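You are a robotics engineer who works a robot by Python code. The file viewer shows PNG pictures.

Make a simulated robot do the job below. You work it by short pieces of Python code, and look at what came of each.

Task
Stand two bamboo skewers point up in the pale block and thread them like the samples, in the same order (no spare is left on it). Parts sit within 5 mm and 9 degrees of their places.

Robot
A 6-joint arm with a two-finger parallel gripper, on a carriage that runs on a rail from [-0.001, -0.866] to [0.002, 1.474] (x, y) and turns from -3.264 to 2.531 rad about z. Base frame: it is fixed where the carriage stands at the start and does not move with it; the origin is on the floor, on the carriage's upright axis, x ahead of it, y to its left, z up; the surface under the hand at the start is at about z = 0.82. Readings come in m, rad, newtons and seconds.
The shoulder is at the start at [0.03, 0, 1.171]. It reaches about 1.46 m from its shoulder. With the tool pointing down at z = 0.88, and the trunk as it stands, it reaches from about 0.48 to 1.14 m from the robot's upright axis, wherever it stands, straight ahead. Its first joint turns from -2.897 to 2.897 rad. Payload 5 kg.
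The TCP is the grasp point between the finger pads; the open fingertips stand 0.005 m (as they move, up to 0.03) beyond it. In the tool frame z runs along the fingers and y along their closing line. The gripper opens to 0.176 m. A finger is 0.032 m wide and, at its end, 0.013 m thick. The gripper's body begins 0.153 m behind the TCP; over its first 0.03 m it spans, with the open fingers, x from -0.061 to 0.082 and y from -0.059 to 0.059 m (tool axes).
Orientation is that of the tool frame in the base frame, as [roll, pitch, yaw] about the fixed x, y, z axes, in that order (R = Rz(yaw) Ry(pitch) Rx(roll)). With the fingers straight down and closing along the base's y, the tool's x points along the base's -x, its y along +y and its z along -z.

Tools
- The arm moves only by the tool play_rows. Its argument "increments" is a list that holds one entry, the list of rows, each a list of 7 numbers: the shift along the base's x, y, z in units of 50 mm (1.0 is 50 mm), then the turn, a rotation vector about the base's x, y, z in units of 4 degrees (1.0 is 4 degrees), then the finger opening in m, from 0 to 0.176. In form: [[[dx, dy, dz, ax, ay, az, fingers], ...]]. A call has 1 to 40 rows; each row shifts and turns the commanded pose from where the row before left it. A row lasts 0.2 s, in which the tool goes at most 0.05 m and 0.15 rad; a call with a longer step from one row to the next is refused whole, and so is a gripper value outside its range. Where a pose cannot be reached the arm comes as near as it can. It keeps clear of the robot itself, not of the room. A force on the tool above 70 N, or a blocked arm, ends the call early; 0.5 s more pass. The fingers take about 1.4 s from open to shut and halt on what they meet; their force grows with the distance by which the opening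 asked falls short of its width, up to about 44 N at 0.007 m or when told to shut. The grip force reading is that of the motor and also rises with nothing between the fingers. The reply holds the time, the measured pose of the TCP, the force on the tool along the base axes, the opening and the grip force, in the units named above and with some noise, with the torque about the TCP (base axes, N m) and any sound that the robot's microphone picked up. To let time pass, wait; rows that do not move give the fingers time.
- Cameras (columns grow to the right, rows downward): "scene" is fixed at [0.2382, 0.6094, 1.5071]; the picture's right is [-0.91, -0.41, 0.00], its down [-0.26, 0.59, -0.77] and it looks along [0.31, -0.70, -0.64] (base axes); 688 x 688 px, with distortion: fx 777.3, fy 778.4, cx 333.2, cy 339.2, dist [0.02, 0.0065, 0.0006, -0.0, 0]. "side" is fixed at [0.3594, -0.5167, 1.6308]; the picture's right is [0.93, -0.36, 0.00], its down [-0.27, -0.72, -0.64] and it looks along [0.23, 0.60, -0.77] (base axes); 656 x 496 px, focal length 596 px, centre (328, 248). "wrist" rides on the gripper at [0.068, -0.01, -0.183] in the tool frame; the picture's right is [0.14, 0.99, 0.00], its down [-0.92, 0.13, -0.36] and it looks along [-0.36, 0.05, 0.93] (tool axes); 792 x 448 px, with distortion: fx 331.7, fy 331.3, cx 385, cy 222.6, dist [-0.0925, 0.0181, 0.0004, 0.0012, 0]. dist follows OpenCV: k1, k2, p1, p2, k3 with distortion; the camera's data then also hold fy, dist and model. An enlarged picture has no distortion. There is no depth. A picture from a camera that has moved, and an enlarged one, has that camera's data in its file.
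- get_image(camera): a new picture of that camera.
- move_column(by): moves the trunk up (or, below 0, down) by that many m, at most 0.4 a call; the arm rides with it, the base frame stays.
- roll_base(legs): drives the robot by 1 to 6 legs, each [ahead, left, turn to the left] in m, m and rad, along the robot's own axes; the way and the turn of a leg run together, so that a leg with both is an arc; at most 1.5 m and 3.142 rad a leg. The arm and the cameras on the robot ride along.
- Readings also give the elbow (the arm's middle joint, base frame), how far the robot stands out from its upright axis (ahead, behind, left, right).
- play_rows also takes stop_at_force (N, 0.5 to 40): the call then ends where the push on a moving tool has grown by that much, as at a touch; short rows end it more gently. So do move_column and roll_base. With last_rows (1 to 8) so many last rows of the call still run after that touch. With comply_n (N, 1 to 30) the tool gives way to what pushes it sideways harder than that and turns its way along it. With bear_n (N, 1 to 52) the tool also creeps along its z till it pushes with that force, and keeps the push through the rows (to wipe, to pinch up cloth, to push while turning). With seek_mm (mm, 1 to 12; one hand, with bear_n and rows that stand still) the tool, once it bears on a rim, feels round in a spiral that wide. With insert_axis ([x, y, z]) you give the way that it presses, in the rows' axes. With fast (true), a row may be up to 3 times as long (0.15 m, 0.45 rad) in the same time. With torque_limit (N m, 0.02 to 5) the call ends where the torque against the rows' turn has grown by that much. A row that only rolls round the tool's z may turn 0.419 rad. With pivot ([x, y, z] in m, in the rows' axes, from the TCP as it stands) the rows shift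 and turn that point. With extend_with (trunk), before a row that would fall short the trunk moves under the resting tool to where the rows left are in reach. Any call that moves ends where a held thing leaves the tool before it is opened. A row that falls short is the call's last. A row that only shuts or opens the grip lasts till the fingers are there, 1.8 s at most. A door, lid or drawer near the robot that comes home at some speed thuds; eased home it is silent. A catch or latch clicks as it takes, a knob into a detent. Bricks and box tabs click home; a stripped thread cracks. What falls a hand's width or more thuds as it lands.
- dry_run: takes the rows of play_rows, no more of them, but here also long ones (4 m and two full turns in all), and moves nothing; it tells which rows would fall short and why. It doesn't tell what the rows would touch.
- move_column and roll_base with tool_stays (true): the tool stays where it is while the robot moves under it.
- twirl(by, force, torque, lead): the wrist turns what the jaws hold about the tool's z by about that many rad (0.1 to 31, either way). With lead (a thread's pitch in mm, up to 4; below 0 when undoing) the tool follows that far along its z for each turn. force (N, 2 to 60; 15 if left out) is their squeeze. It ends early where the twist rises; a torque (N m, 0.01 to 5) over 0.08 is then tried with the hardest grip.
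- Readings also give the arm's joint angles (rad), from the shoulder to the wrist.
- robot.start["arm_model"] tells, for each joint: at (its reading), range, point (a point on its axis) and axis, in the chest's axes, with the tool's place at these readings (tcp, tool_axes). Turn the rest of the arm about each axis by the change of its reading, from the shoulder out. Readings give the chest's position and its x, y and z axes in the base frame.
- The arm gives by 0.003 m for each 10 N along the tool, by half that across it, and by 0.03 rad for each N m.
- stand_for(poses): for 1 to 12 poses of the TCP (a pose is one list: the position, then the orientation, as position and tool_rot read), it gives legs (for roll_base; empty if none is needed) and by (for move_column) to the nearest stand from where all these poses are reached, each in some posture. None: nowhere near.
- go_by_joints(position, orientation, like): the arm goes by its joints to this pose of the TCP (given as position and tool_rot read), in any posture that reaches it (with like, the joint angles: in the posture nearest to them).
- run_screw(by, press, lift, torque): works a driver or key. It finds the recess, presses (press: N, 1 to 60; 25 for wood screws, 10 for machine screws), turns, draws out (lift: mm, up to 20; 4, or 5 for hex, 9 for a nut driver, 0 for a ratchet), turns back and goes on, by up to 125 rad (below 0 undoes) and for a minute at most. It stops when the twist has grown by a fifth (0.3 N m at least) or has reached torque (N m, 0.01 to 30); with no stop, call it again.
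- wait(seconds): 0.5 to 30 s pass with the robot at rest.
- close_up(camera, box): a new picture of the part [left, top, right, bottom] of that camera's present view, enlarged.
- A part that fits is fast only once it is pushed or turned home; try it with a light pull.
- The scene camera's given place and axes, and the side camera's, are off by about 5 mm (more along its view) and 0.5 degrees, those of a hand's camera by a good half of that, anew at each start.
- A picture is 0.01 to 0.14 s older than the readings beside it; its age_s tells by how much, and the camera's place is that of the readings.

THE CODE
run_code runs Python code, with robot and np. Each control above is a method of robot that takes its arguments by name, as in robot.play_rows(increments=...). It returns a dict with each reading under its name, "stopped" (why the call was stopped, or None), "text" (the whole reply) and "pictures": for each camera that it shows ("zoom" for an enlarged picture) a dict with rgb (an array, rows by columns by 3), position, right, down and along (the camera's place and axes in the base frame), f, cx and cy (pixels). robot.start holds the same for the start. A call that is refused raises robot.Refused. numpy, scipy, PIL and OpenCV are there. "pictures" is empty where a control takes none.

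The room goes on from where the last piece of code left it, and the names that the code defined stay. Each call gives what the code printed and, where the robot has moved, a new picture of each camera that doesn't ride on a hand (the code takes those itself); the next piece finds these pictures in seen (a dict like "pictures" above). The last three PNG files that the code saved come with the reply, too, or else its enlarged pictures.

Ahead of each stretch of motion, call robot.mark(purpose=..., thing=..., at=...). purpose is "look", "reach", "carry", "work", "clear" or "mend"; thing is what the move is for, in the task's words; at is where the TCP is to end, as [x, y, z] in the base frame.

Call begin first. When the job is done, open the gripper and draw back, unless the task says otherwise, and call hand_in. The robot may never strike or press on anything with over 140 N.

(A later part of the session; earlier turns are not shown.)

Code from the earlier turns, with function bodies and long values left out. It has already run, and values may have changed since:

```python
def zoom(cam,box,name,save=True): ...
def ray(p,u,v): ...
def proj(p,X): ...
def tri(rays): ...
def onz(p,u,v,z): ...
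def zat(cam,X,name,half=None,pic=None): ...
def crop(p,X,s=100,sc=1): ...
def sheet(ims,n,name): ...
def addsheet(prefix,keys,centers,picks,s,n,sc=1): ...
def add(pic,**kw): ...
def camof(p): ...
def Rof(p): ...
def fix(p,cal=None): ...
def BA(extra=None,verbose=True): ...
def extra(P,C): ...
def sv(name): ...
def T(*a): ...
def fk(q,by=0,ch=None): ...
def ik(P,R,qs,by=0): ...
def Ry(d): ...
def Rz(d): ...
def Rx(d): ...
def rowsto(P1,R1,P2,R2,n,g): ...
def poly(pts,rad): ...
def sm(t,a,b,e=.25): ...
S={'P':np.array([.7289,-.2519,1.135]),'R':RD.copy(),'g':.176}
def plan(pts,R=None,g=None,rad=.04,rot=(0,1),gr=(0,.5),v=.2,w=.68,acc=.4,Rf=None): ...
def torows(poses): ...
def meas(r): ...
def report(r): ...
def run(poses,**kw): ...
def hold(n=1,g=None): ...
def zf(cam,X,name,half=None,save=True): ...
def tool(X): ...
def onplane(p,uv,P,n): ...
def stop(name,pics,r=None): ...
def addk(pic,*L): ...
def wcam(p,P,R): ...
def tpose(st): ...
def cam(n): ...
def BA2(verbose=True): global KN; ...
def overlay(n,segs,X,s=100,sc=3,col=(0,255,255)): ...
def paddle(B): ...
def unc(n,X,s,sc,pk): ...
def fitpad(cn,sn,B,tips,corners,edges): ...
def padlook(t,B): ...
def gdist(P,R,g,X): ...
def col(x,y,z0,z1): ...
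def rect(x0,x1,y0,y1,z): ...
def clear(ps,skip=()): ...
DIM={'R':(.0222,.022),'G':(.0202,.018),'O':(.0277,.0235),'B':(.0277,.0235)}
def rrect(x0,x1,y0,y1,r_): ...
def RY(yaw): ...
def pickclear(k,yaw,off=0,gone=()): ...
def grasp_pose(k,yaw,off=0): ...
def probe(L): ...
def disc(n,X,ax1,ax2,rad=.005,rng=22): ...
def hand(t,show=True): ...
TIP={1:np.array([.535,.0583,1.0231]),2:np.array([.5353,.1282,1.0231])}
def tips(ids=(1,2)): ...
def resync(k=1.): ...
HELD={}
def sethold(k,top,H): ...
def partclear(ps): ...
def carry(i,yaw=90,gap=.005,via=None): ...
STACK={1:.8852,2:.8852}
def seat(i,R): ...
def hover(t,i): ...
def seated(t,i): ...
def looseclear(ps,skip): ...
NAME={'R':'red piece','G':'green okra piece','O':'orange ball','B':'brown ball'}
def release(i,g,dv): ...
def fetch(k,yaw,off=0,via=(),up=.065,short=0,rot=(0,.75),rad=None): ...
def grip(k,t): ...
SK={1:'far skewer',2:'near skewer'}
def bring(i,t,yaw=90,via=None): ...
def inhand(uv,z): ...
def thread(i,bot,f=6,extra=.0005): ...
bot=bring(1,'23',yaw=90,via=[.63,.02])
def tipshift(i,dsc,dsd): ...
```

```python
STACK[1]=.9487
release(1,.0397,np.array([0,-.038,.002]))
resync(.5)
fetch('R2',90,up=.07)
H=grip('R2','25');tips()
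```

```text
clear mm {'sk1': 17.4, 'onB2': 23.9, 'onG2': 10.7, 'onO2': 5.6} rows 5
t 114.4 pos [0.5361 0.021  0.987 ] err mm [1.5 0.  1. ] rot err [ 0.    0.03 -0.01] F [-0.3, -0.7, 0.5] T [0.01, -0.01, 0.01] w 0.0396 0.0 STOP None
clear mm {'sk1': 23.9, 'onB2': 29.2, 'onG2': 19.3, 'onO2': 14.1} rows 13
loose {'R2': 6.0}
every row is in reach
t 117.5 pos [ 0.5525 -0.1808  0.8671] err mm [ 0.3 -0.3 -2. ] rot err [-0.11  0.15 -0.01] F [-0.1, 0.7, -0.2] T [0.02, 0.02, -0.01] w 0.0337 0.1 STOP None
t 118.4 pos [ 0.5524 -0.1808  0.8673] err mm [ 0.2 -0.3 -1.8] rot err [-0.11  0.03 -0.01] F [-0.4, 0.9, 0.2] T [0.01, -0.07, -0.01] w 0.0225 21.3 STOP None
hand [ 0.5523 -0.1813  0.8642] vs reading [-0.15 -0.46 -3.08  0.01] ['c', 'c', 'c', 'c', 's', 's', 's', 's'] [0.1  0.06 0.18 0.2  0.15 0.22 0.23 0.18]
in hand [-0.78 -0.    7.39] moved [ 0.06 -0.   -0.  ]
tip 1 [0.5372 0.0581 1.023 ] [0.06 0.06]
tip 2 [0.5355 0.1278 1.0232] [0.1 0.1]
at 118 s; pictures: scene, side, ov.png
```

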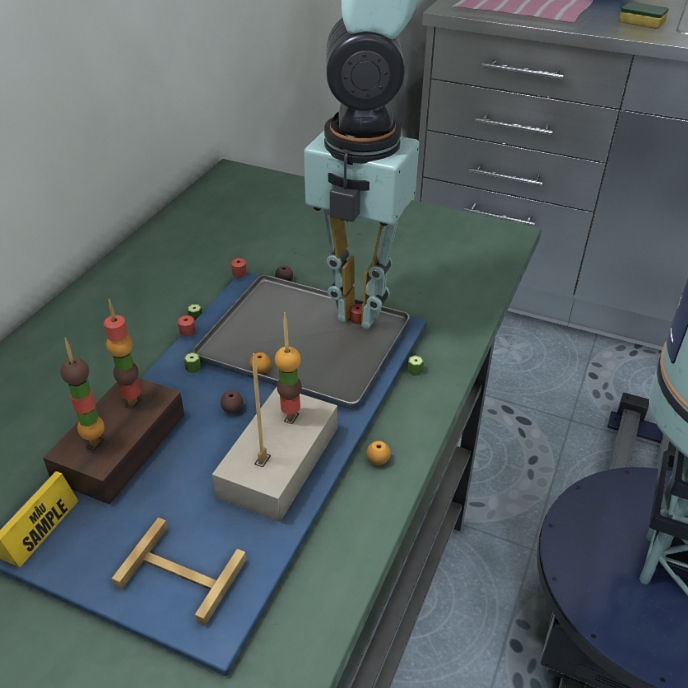

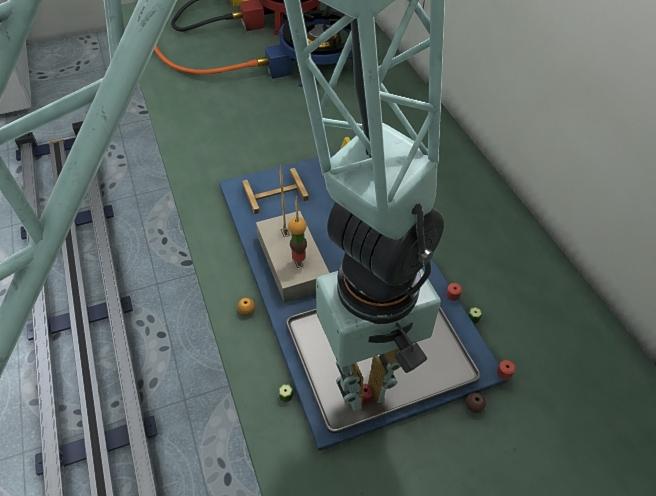

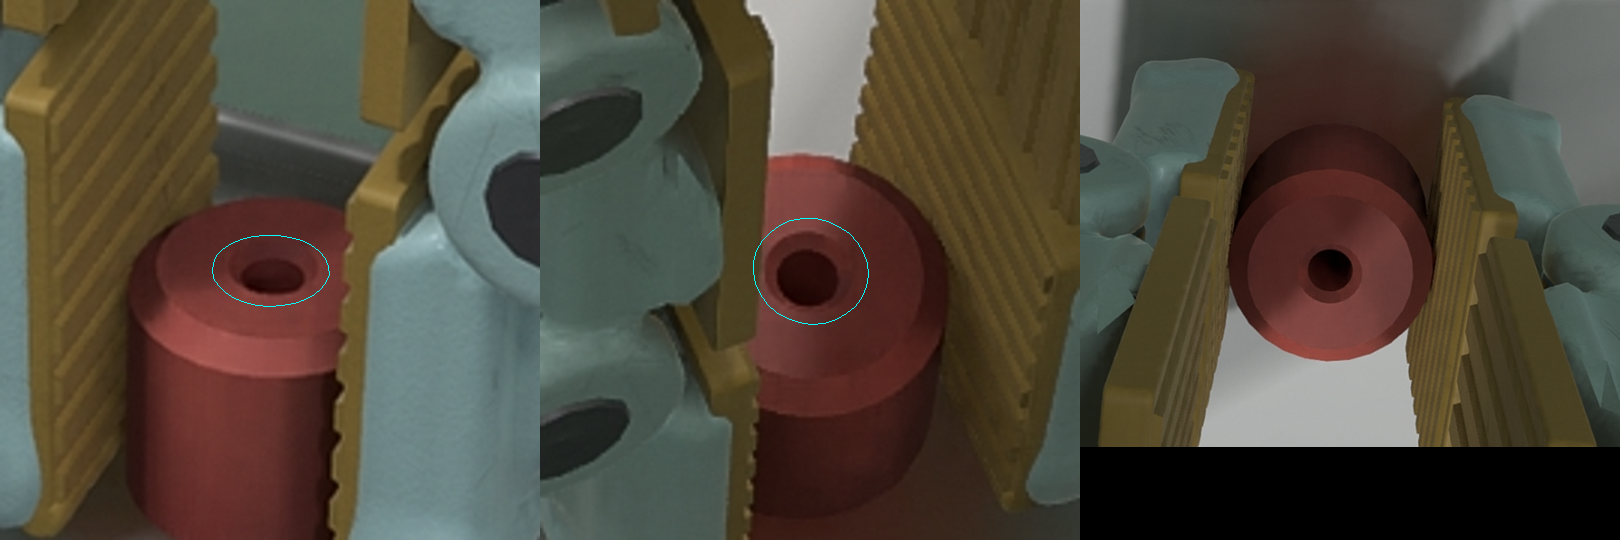

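```python
HELD['top']=inhand((350,273),HELD['top'][2]);print(HELD['top'])
bot=bring(1,'26',yaw=90)
```

```text
[-0.0005  0.0001  0.0074]
clear mm {'sk1': 7.4} rows 15
part clear mm 3.5
every row is in reach
t 121.9 pos [0.5375 0.0592 1.0579] err mm [ 0.2  1.6 -1. ] rot err [ 0.    0.03 -0.01] F [0.3, 0.5, 0.7] T [-0.03, 0.03, 0.0] w 0.0225 20.6 STOP None
hand [0.5385 0.0583 1.0551] vs reading [ 0.95 -0.87 -2.8  -0.14] ['c', 'c', 'c', 'c', 's', 's', 's', 's'] [0.11 0.07 0.21 0.2  0.21 0.15 0.18 0.08]
bottom - tip mm [1.12 0.71 2.72]
at 122 s; pictures: scene, side, ov.png
```

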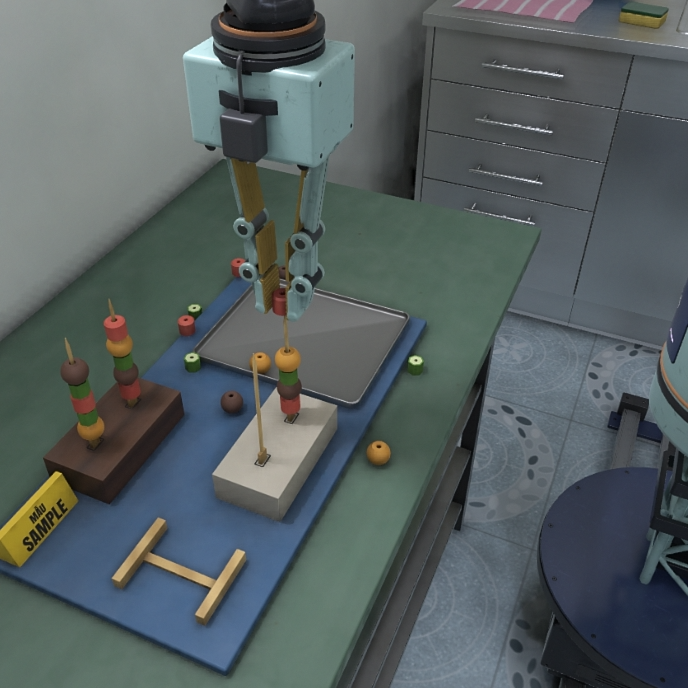

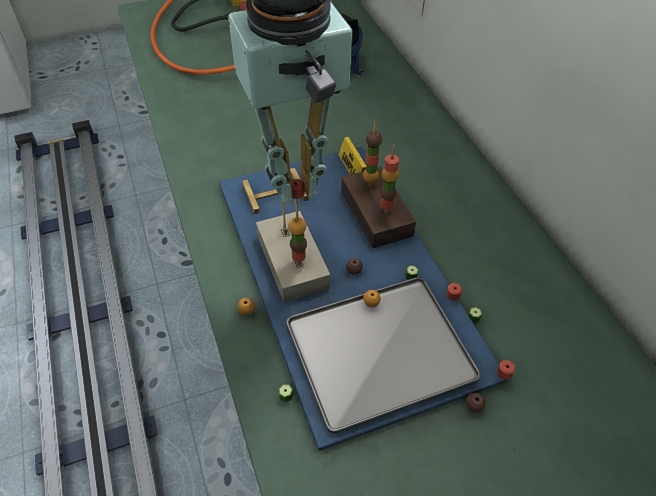

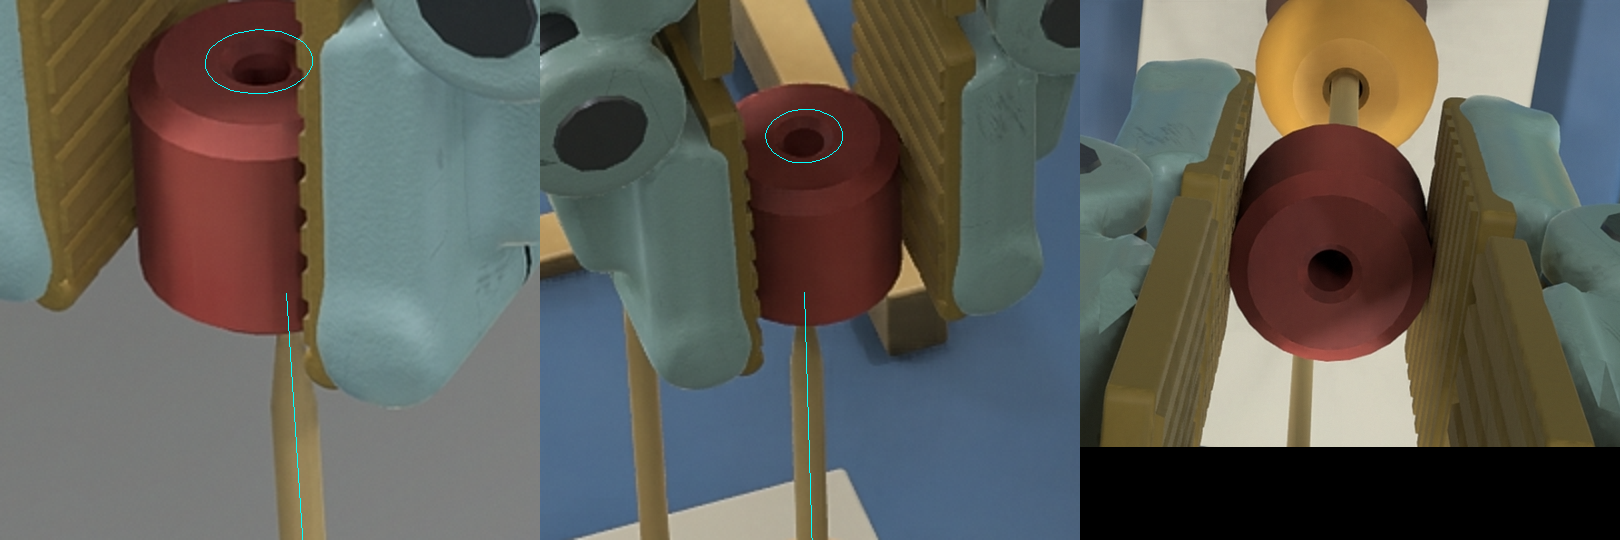

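```python
r=thread(1,bot-[.0002,0,0],extra=.001);seated('27',1)
```

```text
clear mm {'sk1': 5.9, 'onG2': 25.7, 'onO2': 2.2} rows 15
clear 2.2
t 125.1 pos [0.535  0.0587 1.0033] err mm [-0.7  1.7 -1.1] rot err [-0.11  0.03 -0.01] F [-0.1, 0.1, 0.0] T [-0.01, -0.01, 0.01] w 0.0225 20.4 STOP None
hand [0.5355 0.0566 1.002 ] vs reading [ 0.53 -2.11 -1.25 -0.15] ['c', 'c', 'c', 'c', 's', 's', 's', 's'] [0.09 0.03 0.22 0.28 0.23 0.2  0.19 0.06]
bottom [0.5354 0.057  0.9727] above seat mm 0.45
at 125 s; pictures: scene, side, ov.png
```

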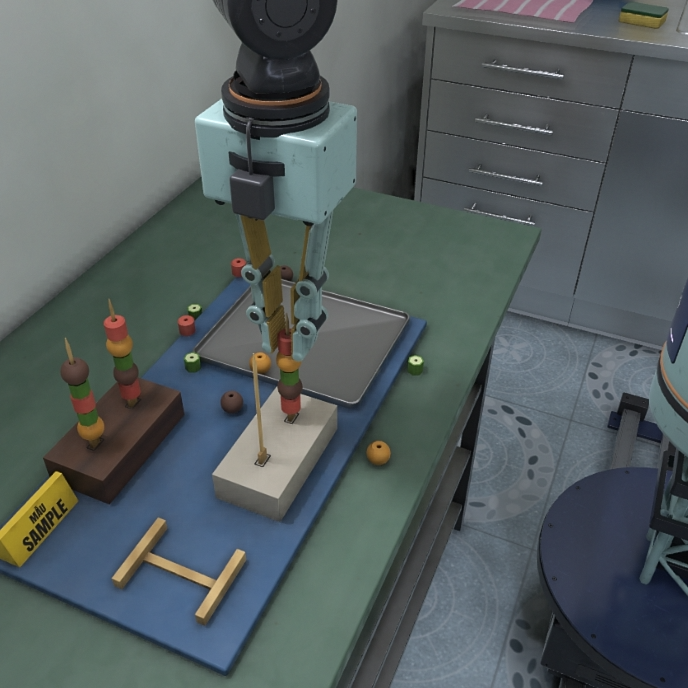

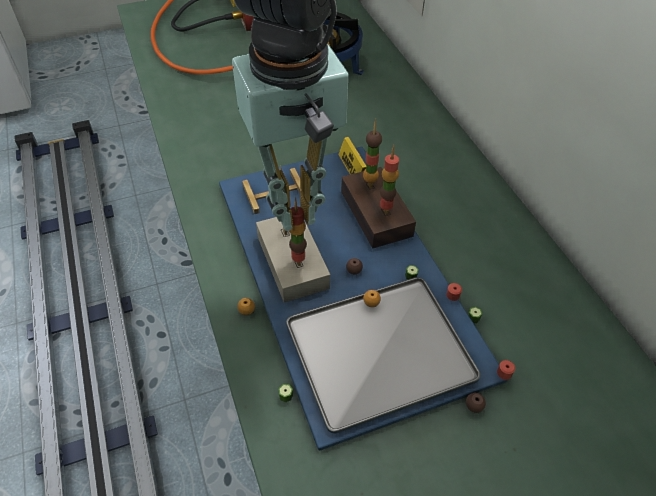

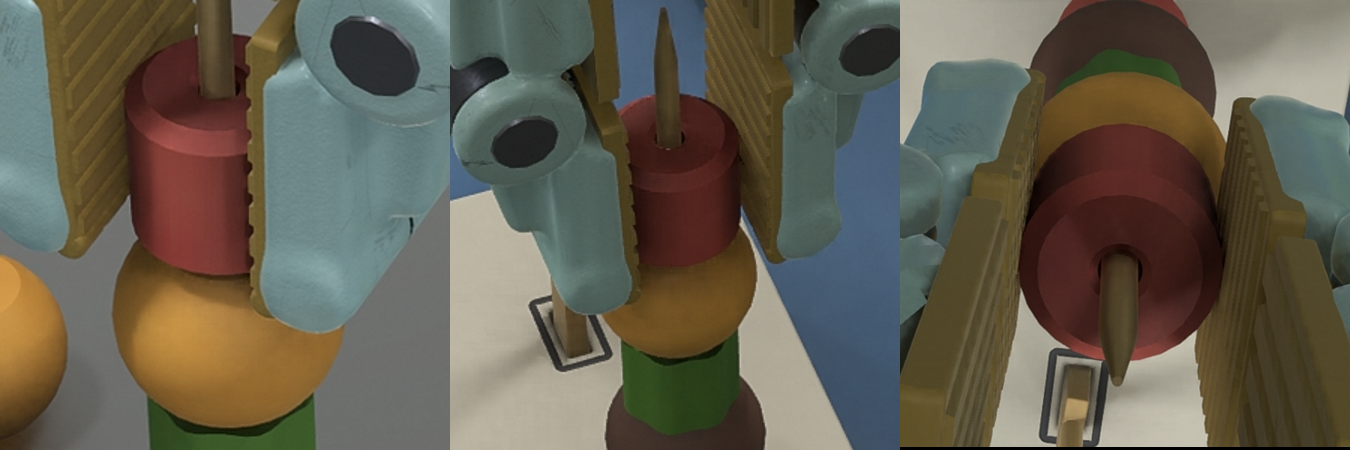

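```python
release(1,.0397,np.array([0,-.038,.002]))
resync(.4)
fetch('O1',90,off=-.0075,via=[[.575,-.025,.985]],up=.08,short=.024)
H=hand('28');print(H-grasp_pose('O1',90,-.0075)[0]);zoom('wrist',[300,170,470,266],'w28');sv('c28')
```

```text
clear mm {'sk1': 17.2, 'onG2': 27.3, 'onO2': 6.0, 'onR2': 8.3} rows 5
t 127.0 pos [0.535  0.0196 1.0077] err mm [-0.7  0.6  1.3] rot err [ 0.06  0.03 -0.01] F [0.3, 0.1, -0.1] T [0.01, 0.02, 0.0] w 0.0394 0.0 STOP None
clear mm {'sk1': 26.5, 'onG2': 33.7, 'onO2': 17.3, 'onR2': 19.4} rows 10
loose {'O1': 8.0}
every row is in reach
t 129.2 pos [ 0.6259 -0.0414  0.8925] err mm [-0.8 -0.6 -0.8] rot err [-0.17  0.15  0.1 ] F [0.0, -1.0, -0.2] T [-0.02, -0.01, 0.01] w 0.0394 0.1 STOP None
hand [ 0.6266 -0.0417  0.89  ] vs reading [ 0.65 -0.3  -2.52  0.5 ] ['c', 'c', 'c', 's', 's', 's', 's'] [0.32 0.47 0.68 0.58 0.28 0.47 0.15]
[-0.0001 -0.0009  0.0207]
w28 (447, 792, 3) 1528.8 396.3 245.1
at 129 s; pictures: scene, side, w28.png, c28.png
```

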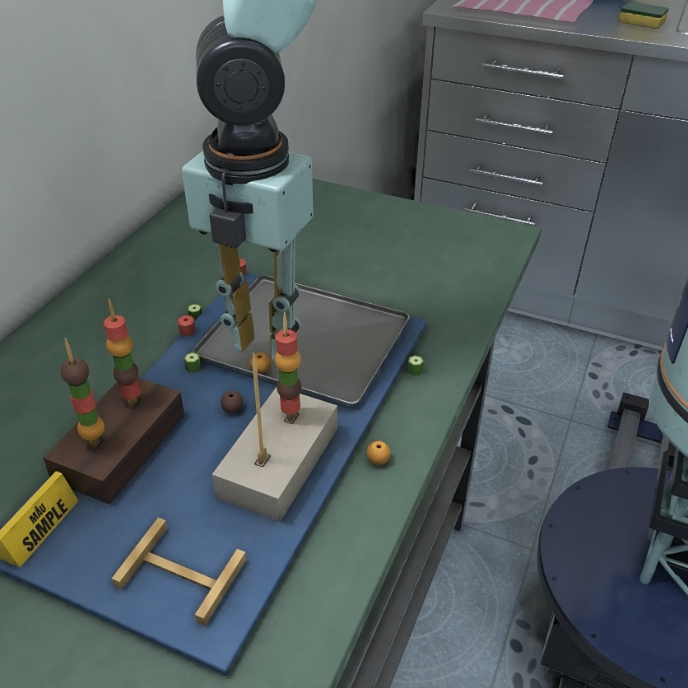

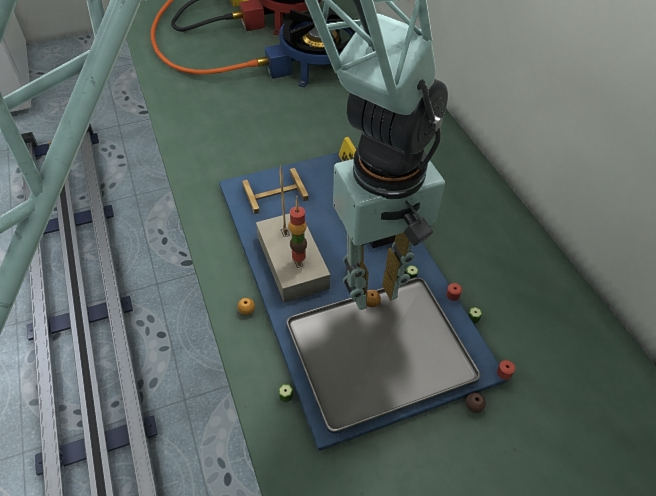

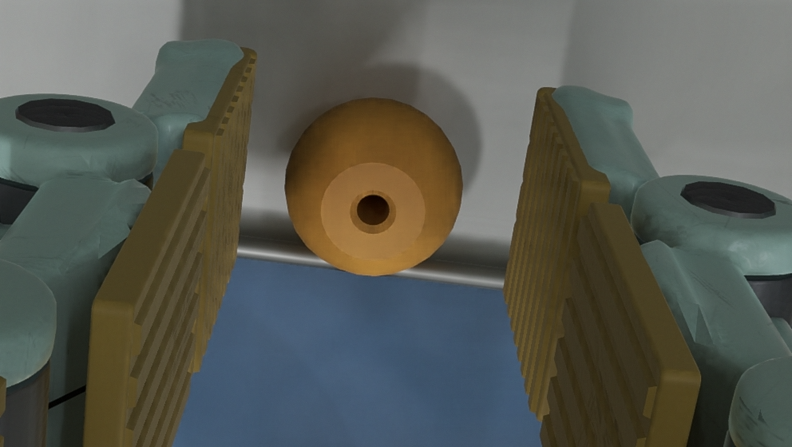

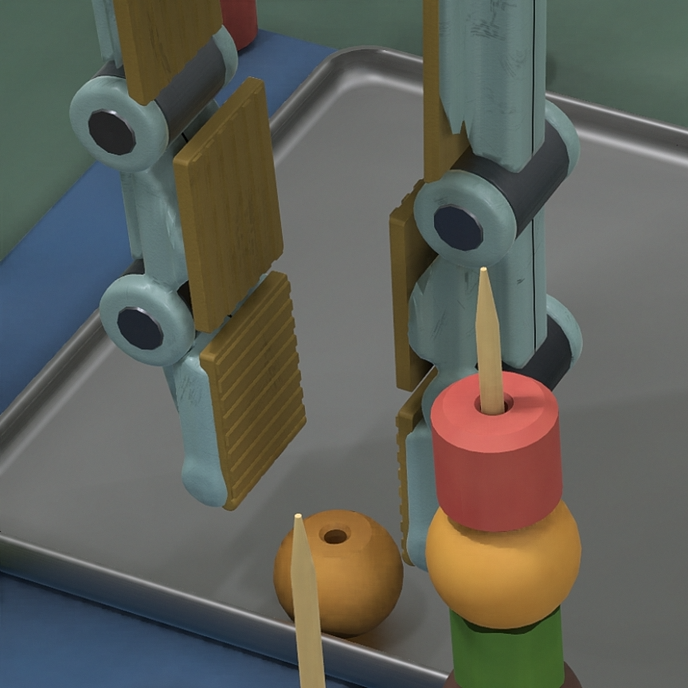

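```python
r=run(plan([S['P']+[0,.0007,-.024]],v=.06,acc=.14))
H=grip('O1','29');tips((2,))
```

```text
t 130.5 pos [ 0.6266 -0.0409  0.8674] err mm [-0.1 -0.8 -1.9] rot err [-0.06  0.03  0.1 ] F [0.7, 0.1, -0.4] T [-0.03, 0.0, -0.02] w 0.0394 0.0 STOP None
t 131.4 pos [ 0.6267 -0.0409  0.8674] err mm [ 0.  -0.8 -1.9] rot err [-0.06  0.03  0.1 ] F [-0.2, 0.1, -0.3] T [0.02, 0.02, -0.03] w 0.0272 13.1 STOP None
hand [ 0.6268 -0.0414  0.8651] vs reading [ 0.06 -0.55 -2.3  -0.03] ['c', 'c', 'c', 's', 's', 's', 's'] [0.19 0.32 0.32 0.37 0.26 0.3  0.11]
in hand [-8.14  0.    7.14] moved [ 0.07  0.   -0.  ]
tip 2 [0.5354 0.1278 1.0232] [0.09 0.09]
at 131 s; pictures: scene, side, ov.png
```

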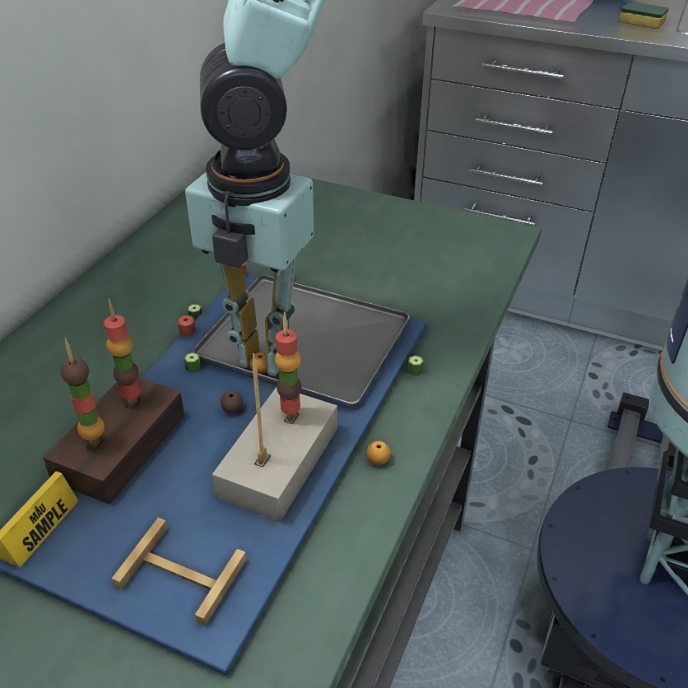

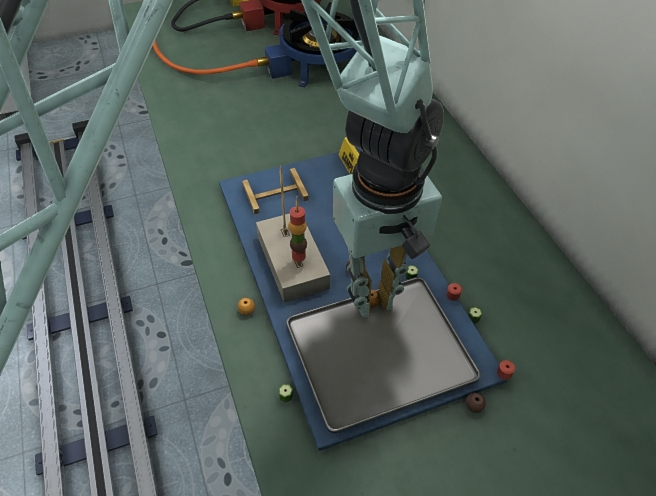

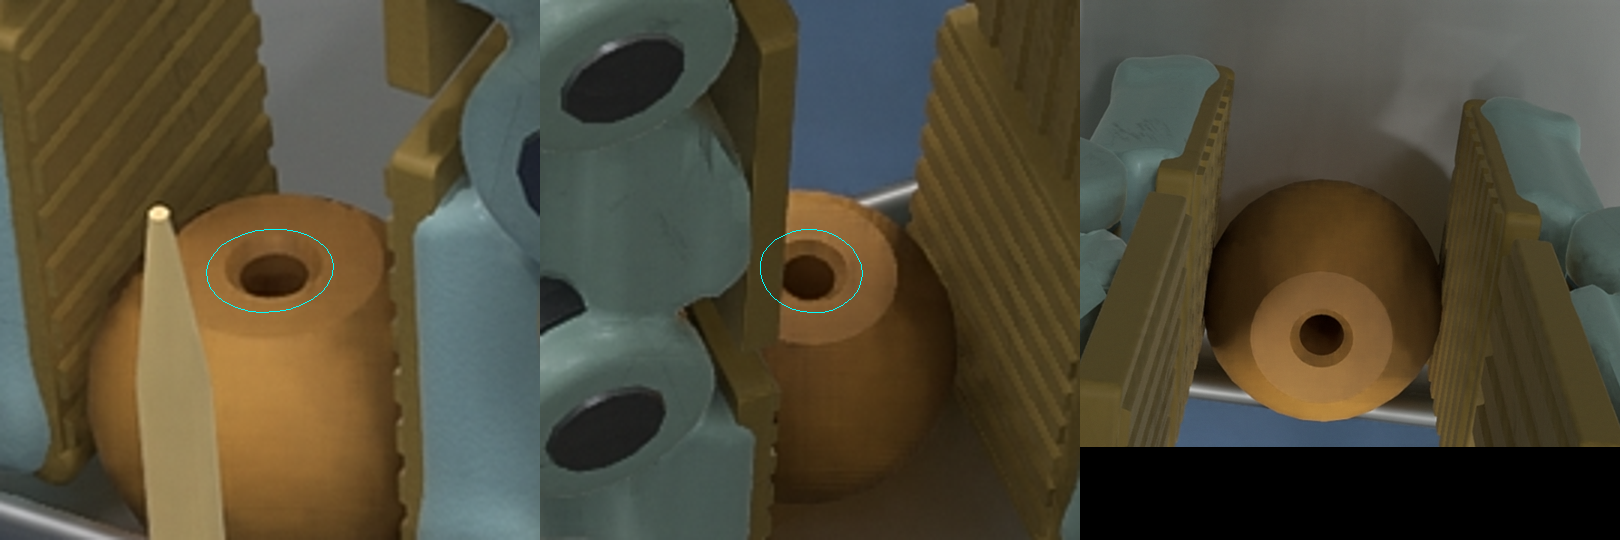

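```python
HELD['top']=inhand((341.5,337),HELD['top'][2]);print(HELD['top'])
def bring(i,t,yaw=90,via=None):
    resync(.5);HELD['dz']=.002
    keepT=TIP[i].copy();TIP[i]=keepT-[.0008,0,0]
    ps,ok=carry(i,yaw,via=via);TIP[i]=keepT;assert ok
    robot.mark(purpose='carry',thing=NAME[HELD['k'][0]]+' onto the '+SK[i],at=seat(i,ps[-1][1]).tolist())
    r=run(ps);return hover(t,i)
bot=bring(2,'30',yaw=90,via=[.61,.055])
```

```text
[-0.008   0.0001  0.0071]
clear mm {'sk1': 28.8, 'sk2': 12.2} rows 14
part clear mm 3.7
every row is in reach
t 134.6 pos [0.5364 0.1201 1.0623] err mm [1.6 0.3 1.5] rot err [-0.17 -0.03 -0.01] F [0.0, 0.5, -0.1] T [-0.02, 0.05, 0.02] w 0.0272 12.4 STOP None
hand [0.5368 0.1188 1.0594] vs reading [ 0.37 -1.26 -2.92 -0.07] ['c', 'c', 'c', 'c', 's', 's', 's', 's'] [0.15 0.11 0.28 0.27 0.27 0.22 0.23 0.1 ]
bottom - tip mm [ 1.23 -1.04  5.55]
at 135 s; pictures: scene, side, ov.png
```

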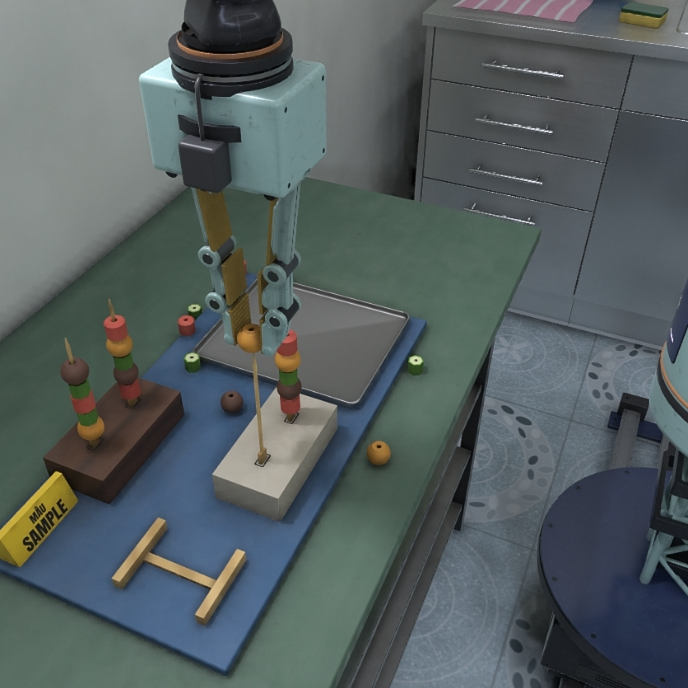

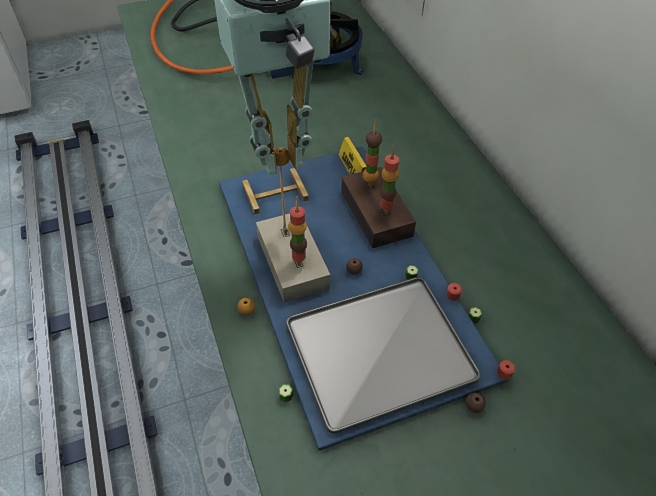

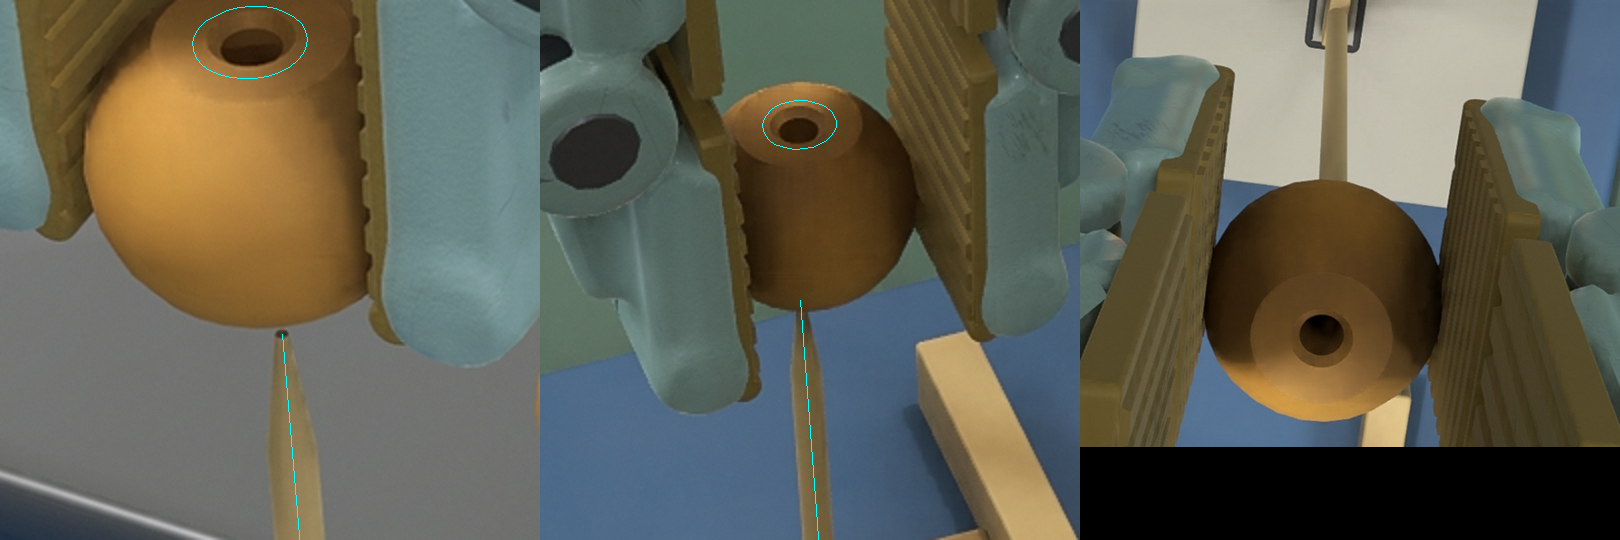

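```python
r=thread(2,bot+[-.0003,.0003,0],extra=.001);seated('31',2)
```

```text
clear mm {'pale': 15.3, 'sk2': 8.4, 'onR1': 36.7, 'onB2': 32.0, 'onG2': 35.7, 'onO2': 31.9, 'onR2': 34.6} rows 33
clear 8.4
t 141.6 pos [0.5334 0.1206 0.9168] err mm [-0.3 -0.3  0.5] rot err [-0.06 -0.03 -0.01] F [-0.1, 0.3, 1.4] T [-0.01, -0.08, 0.01] w 0.0272 12.4 STOP None
hand [0.5343 0.1207 0.915 ] vs reading [ 0.92  0.06 -1.8  -0.04] ['c', 'c', 'c', 'c', 's', 's', 's', 's'] [0.08 0.05 0.12 0.18 0.15 0.21 0.23 0.13]
bottom [0.5342 0.1286 0.8844] above seat mm -0.85
at 142 s; pictures: scene, side, ov.png
```

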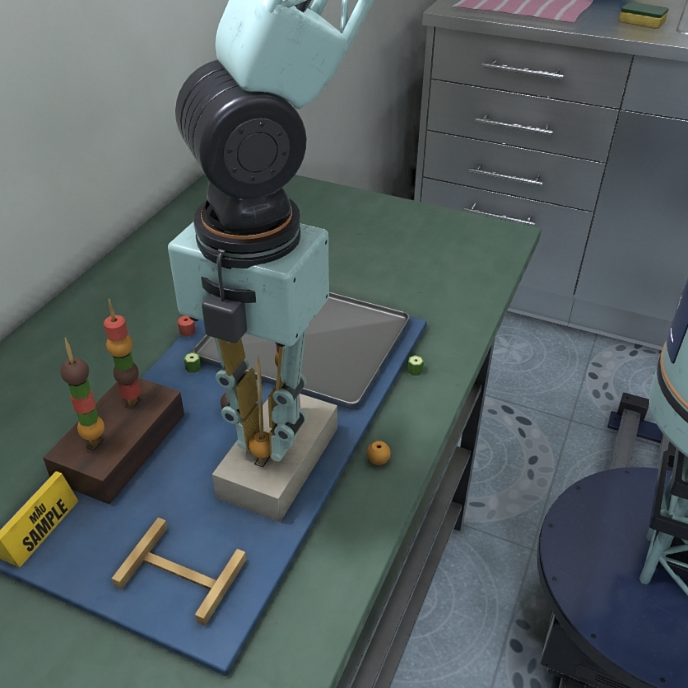

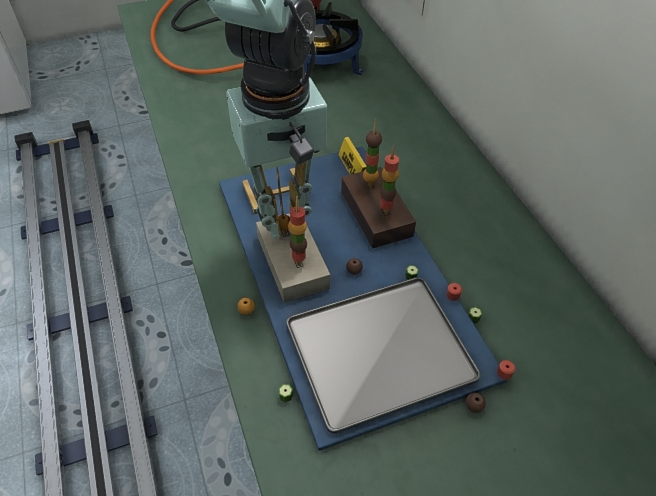

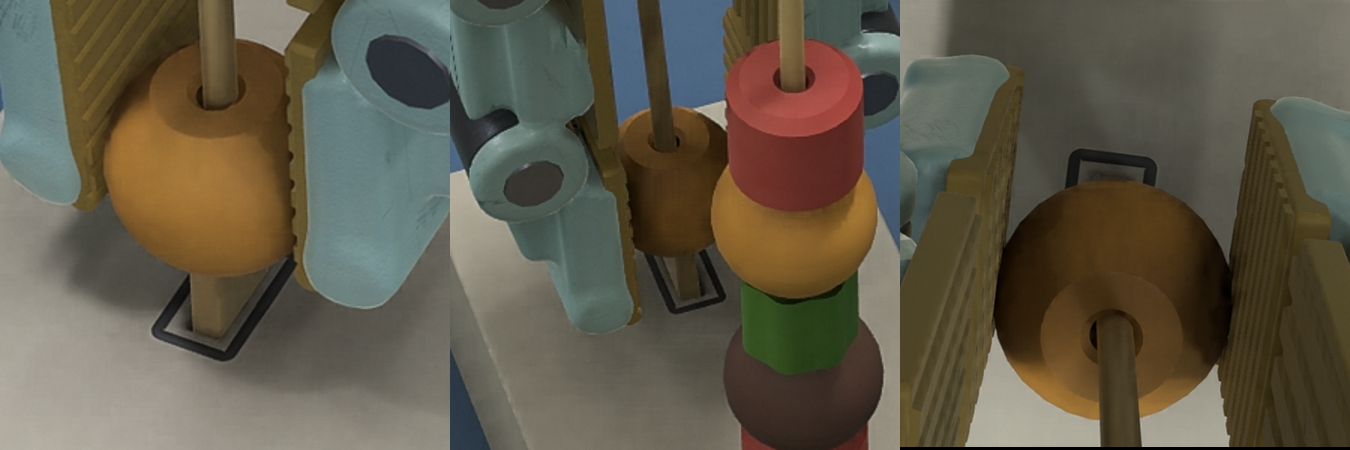

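```python
STACK[2]=.885
release(2,.0397,np.array([.001,0,1.066-S['P'][2]]))
resync(.4)
fetch('G1',90,off=.0075,via=[[.63,.045,1.075]],up=.08,short=.022)
H=hand('32');print(H-grasp_pose('G1',90,.0075)[0]);zoom('wrist',[300,150,470,246],'w32');sv('c32')
```

```text
clear mm {'pale': 15.3, 'sk2': 16.2, 'onR1': 39.0, 'onB2': 34.5, 'onG2': 38.2, 'onO2': 34.5, 'onR2': 37.2, 'onO1': 4.4} rows 8
t 144.0 pos [0.5344 0.1207 1.0679] err mm [-0.3 -0.2  1.9] rot err [ 0.   -0.15  0.1 ] F [0.2, 0.1, 0.3] T [0.01, -0.02, -0.01] w 0.039 0.1 STOP None
clear mm {'sampB': 34.0, 'sk1': 22.4, 'sk2': 14.0} rows 14
loose {'G1': 9.4}
every row is in reach
t 147.3 pos [0.7134 0.0025 0.8875] err mm [ 1.7 -0.   1. ] rot err [ 0.   -0.03  0.1 ] F [-0.2, 0.9, -1.6] T [-0.02, -0.01, -0.04] w 0.0322 0.0 STOP None
hand [0.7134 0.0014 0.8832] vs reading [-0.   -1.11 -4.26  0.42] ['c', 'c', 'c', 'c', 's', 's', 's', 's'] [0.19 0.24 0.34 0.39 0.43 0.41 0.36 0.21]
[ 0.0017 -0.0011  0.0187]
w32 (447, 792, 3) 1527.2 396.5 338.4
at 147 s; pictures: scene, side, w32.png, c32.png
```

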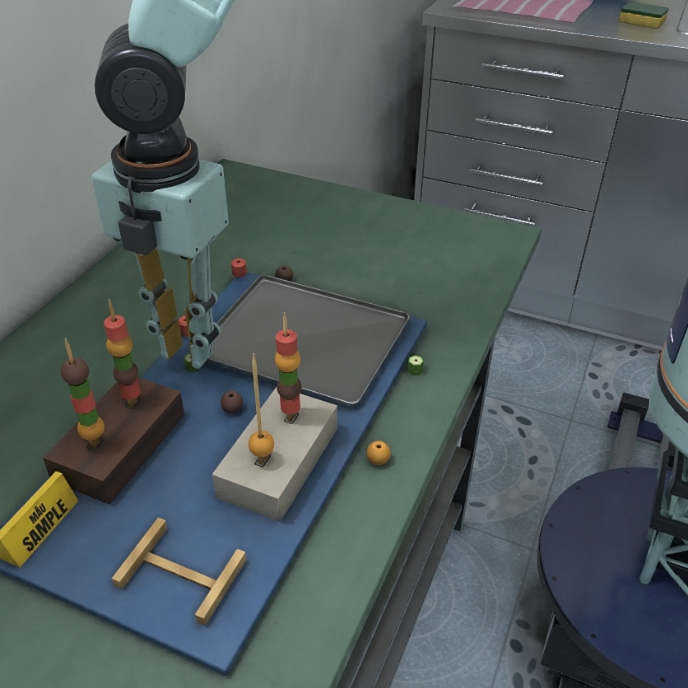

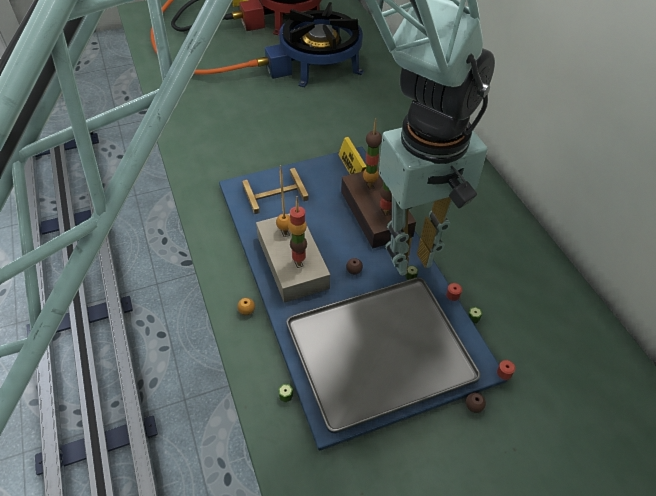

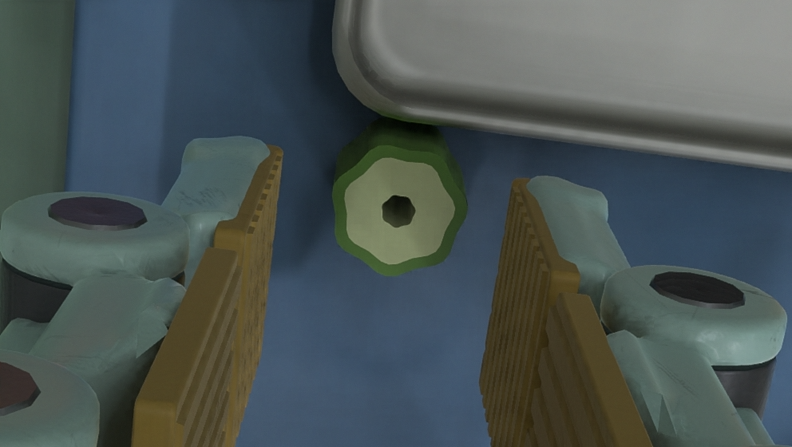

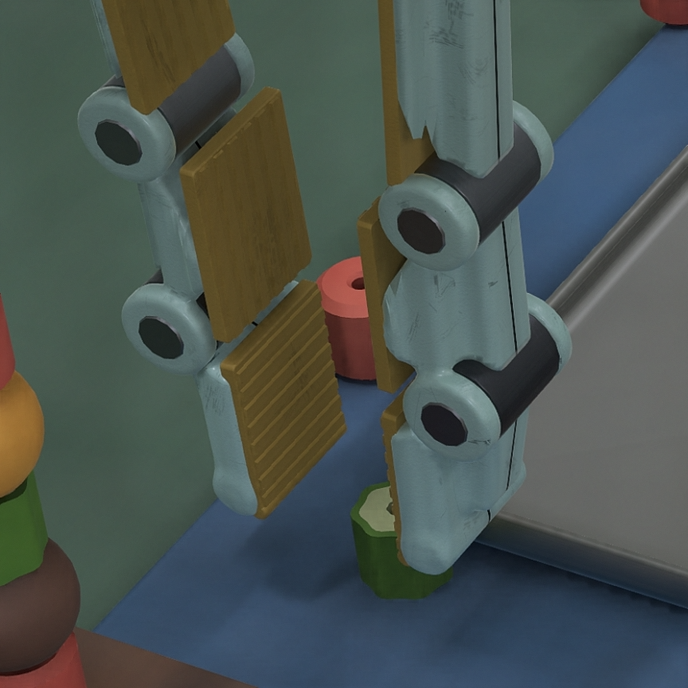

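```python
r=run(plan([S['P']+[-.0015,.0017,-.008],S['P']+[-.0015,.0017,-.0213]],rad=.004,v=.05,acc=.12))
H=grip('G1','33');tips((2,))
```

```text
t 148.5 pos [0.7105 0.0043 0.8654] err mm [0.3 0.1 0.2] rot err [-0.06 -0.03  0.1 ] F [-0.5, 0.5, -0.1] T [0.02, -0.04, 0.02] w 0.0322 0.1 STOP None
t 149.5 pos [0.7109 0.0043 0.8653] err mm [0.7 0.1 0.1] rot err [-0.06 -0.03  0.1 ] F [0.2, 1.2, 0.1] T [-0.01, 0.02, -0.01] w 0.0196 16.7 STOP None
hand [0.7106 0.0042 0.863 ] vs reading [-0.34 -0.15 -2.31  0.12] ['c', 'c', 'c', 'c', 's', 's', 's', 's'] [0.22 0.23 0.28 0.33 0.34 0.42 0.38 0.22]
in hand [ 9.1   0.   13.77] moved [-1.15 -0.   -0.  ]
tip 2 [0.5353 0.128  1.0231] [0.1 0.1]
at 150 s; pictures: scene, side, ov.png
```

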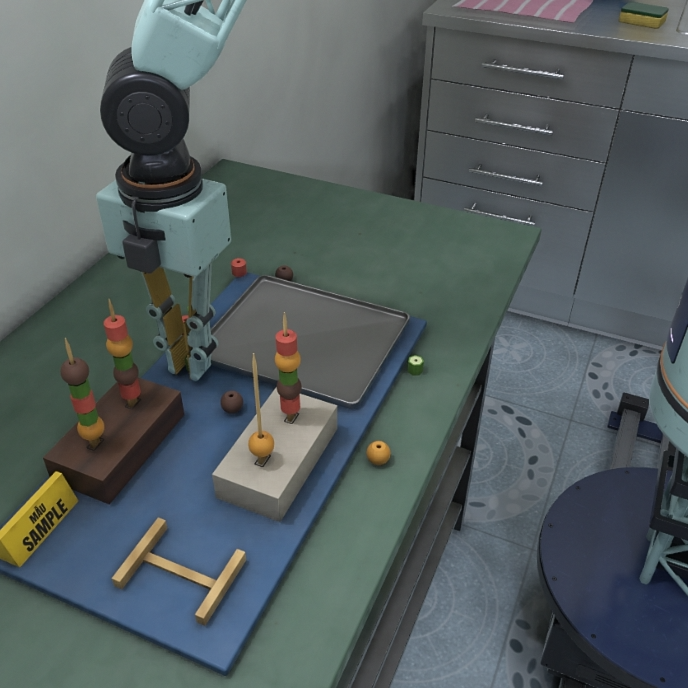

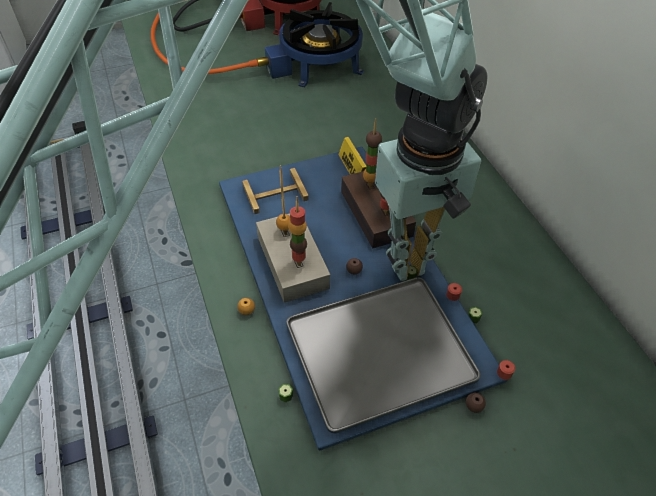

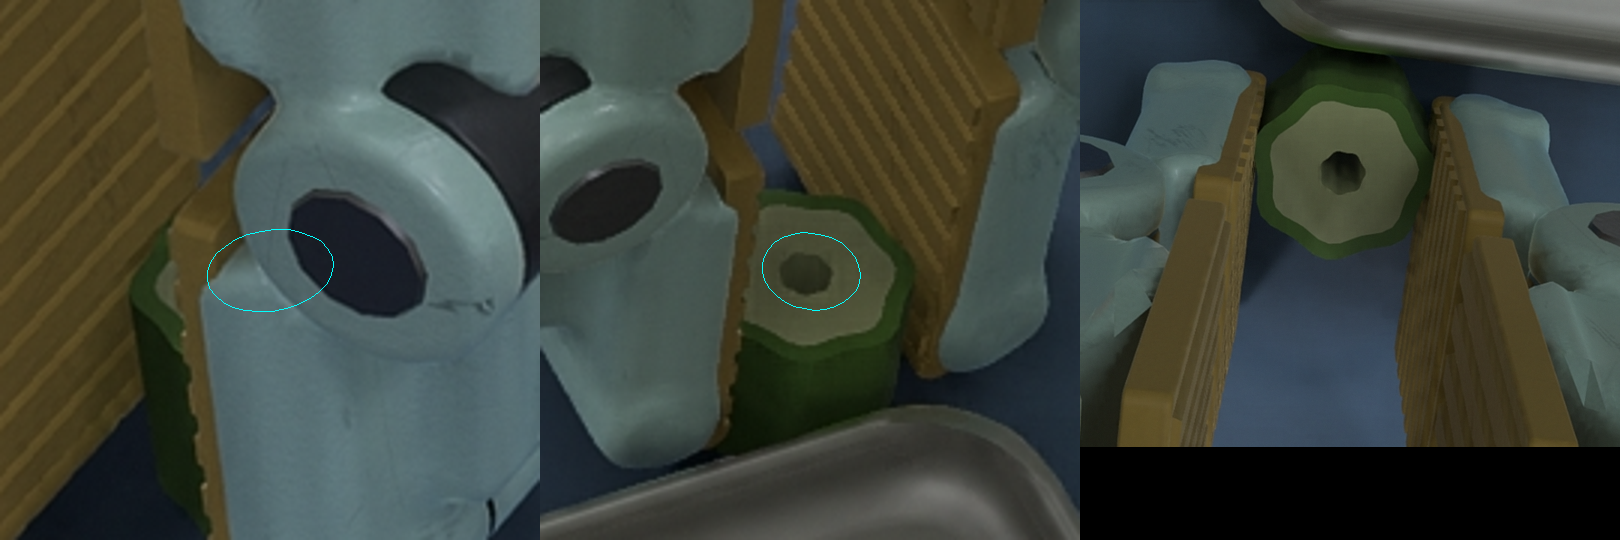

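```python
HELD['top']=inhand((362.5,173),HELD['top'][2]);print(HELD['top'])
def ribyaw(pks):
    a_=[]
    for pk in pks:
        v=S['R']@(inhand((pk[0]-980,pk[1]),HELD['top'][2])-HELD['top']);a_.append((np.degrees(np.arctan2(v[1],v[0]))-180+180/7)%(360/7)-180/7)
    print('ribs off by',np.round(a_,1));return np.mean(a_)
dy=ribyaw([(1431,175),(1319,85),(1327,260),(1395,106),(1400,240)])
LIFT=np.array([0,.006,.06])
def carry(i,yaw=90,gap=.005,via=None):
    d,h=DIM[HELD['k'][0]];R=RY(yaw)
    tgt=TIP[i]+[0,0,gap+h+HELD['dz']]-R@HELD['top'];zt=tgt[2]+.018;P=S['P']
    D=np.linalg.norm((tgt-P)[:2]);u=(tgt-P)[:2]/D
    a=P[:2]+u*max(0,D-.085) if via is None else np.array(via)
    ps=plan([P+LIFT,[a[0],a[1],zt],[tgt[0],tgt[1],zt],tgt],R=R,rad=[(.035,.06),(.06,.045),(.04,.015)],rot=(.1,.85),v=.17,acc=.22)
    c1=clear(ps);c2=partclear(ps);tx=robot.dry_run(increments=[torows(ps)])['text'];print(tx[:150])
    return ps,(c1>3 and c2>.0015 and tx.startswith('every'))
bot=bring(2,'34',yaw=90-dy,via=[.625,.06])
```

```text
[0.009  0.0002 0.0138]
ribs off by [ 6.2  9.  10.7  9.3  8.3]
clear mm {'sampB': 28.4, 'sk2': 10.2} rows 15
part clear mm 3.6
every row is in reach
t 152.9 pos [0.5345 0.1367 1.0618] err mm [-1.6 -0.1 -0.1] rot err [-0.16  0.06  0.04] F [0.2, -0.2, -0.8] T [-0.03, -0.03, 0.0] w 0.0196 16.7 STOP None
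hand [0.5368 0.1364 1.0602] vs reading [ 2.28 -0.27 -1.6   0.06] ['c', 'c', 'c', 'c', 's', 's', 's', 's'] [0.21 0.1  0.18 0.18 0.24 0.17 0.18 0.1 ]
bottom - tip mm [-0.12 -0.45  5.31]
at 153 s; pictures: scene, side, ov.png
```

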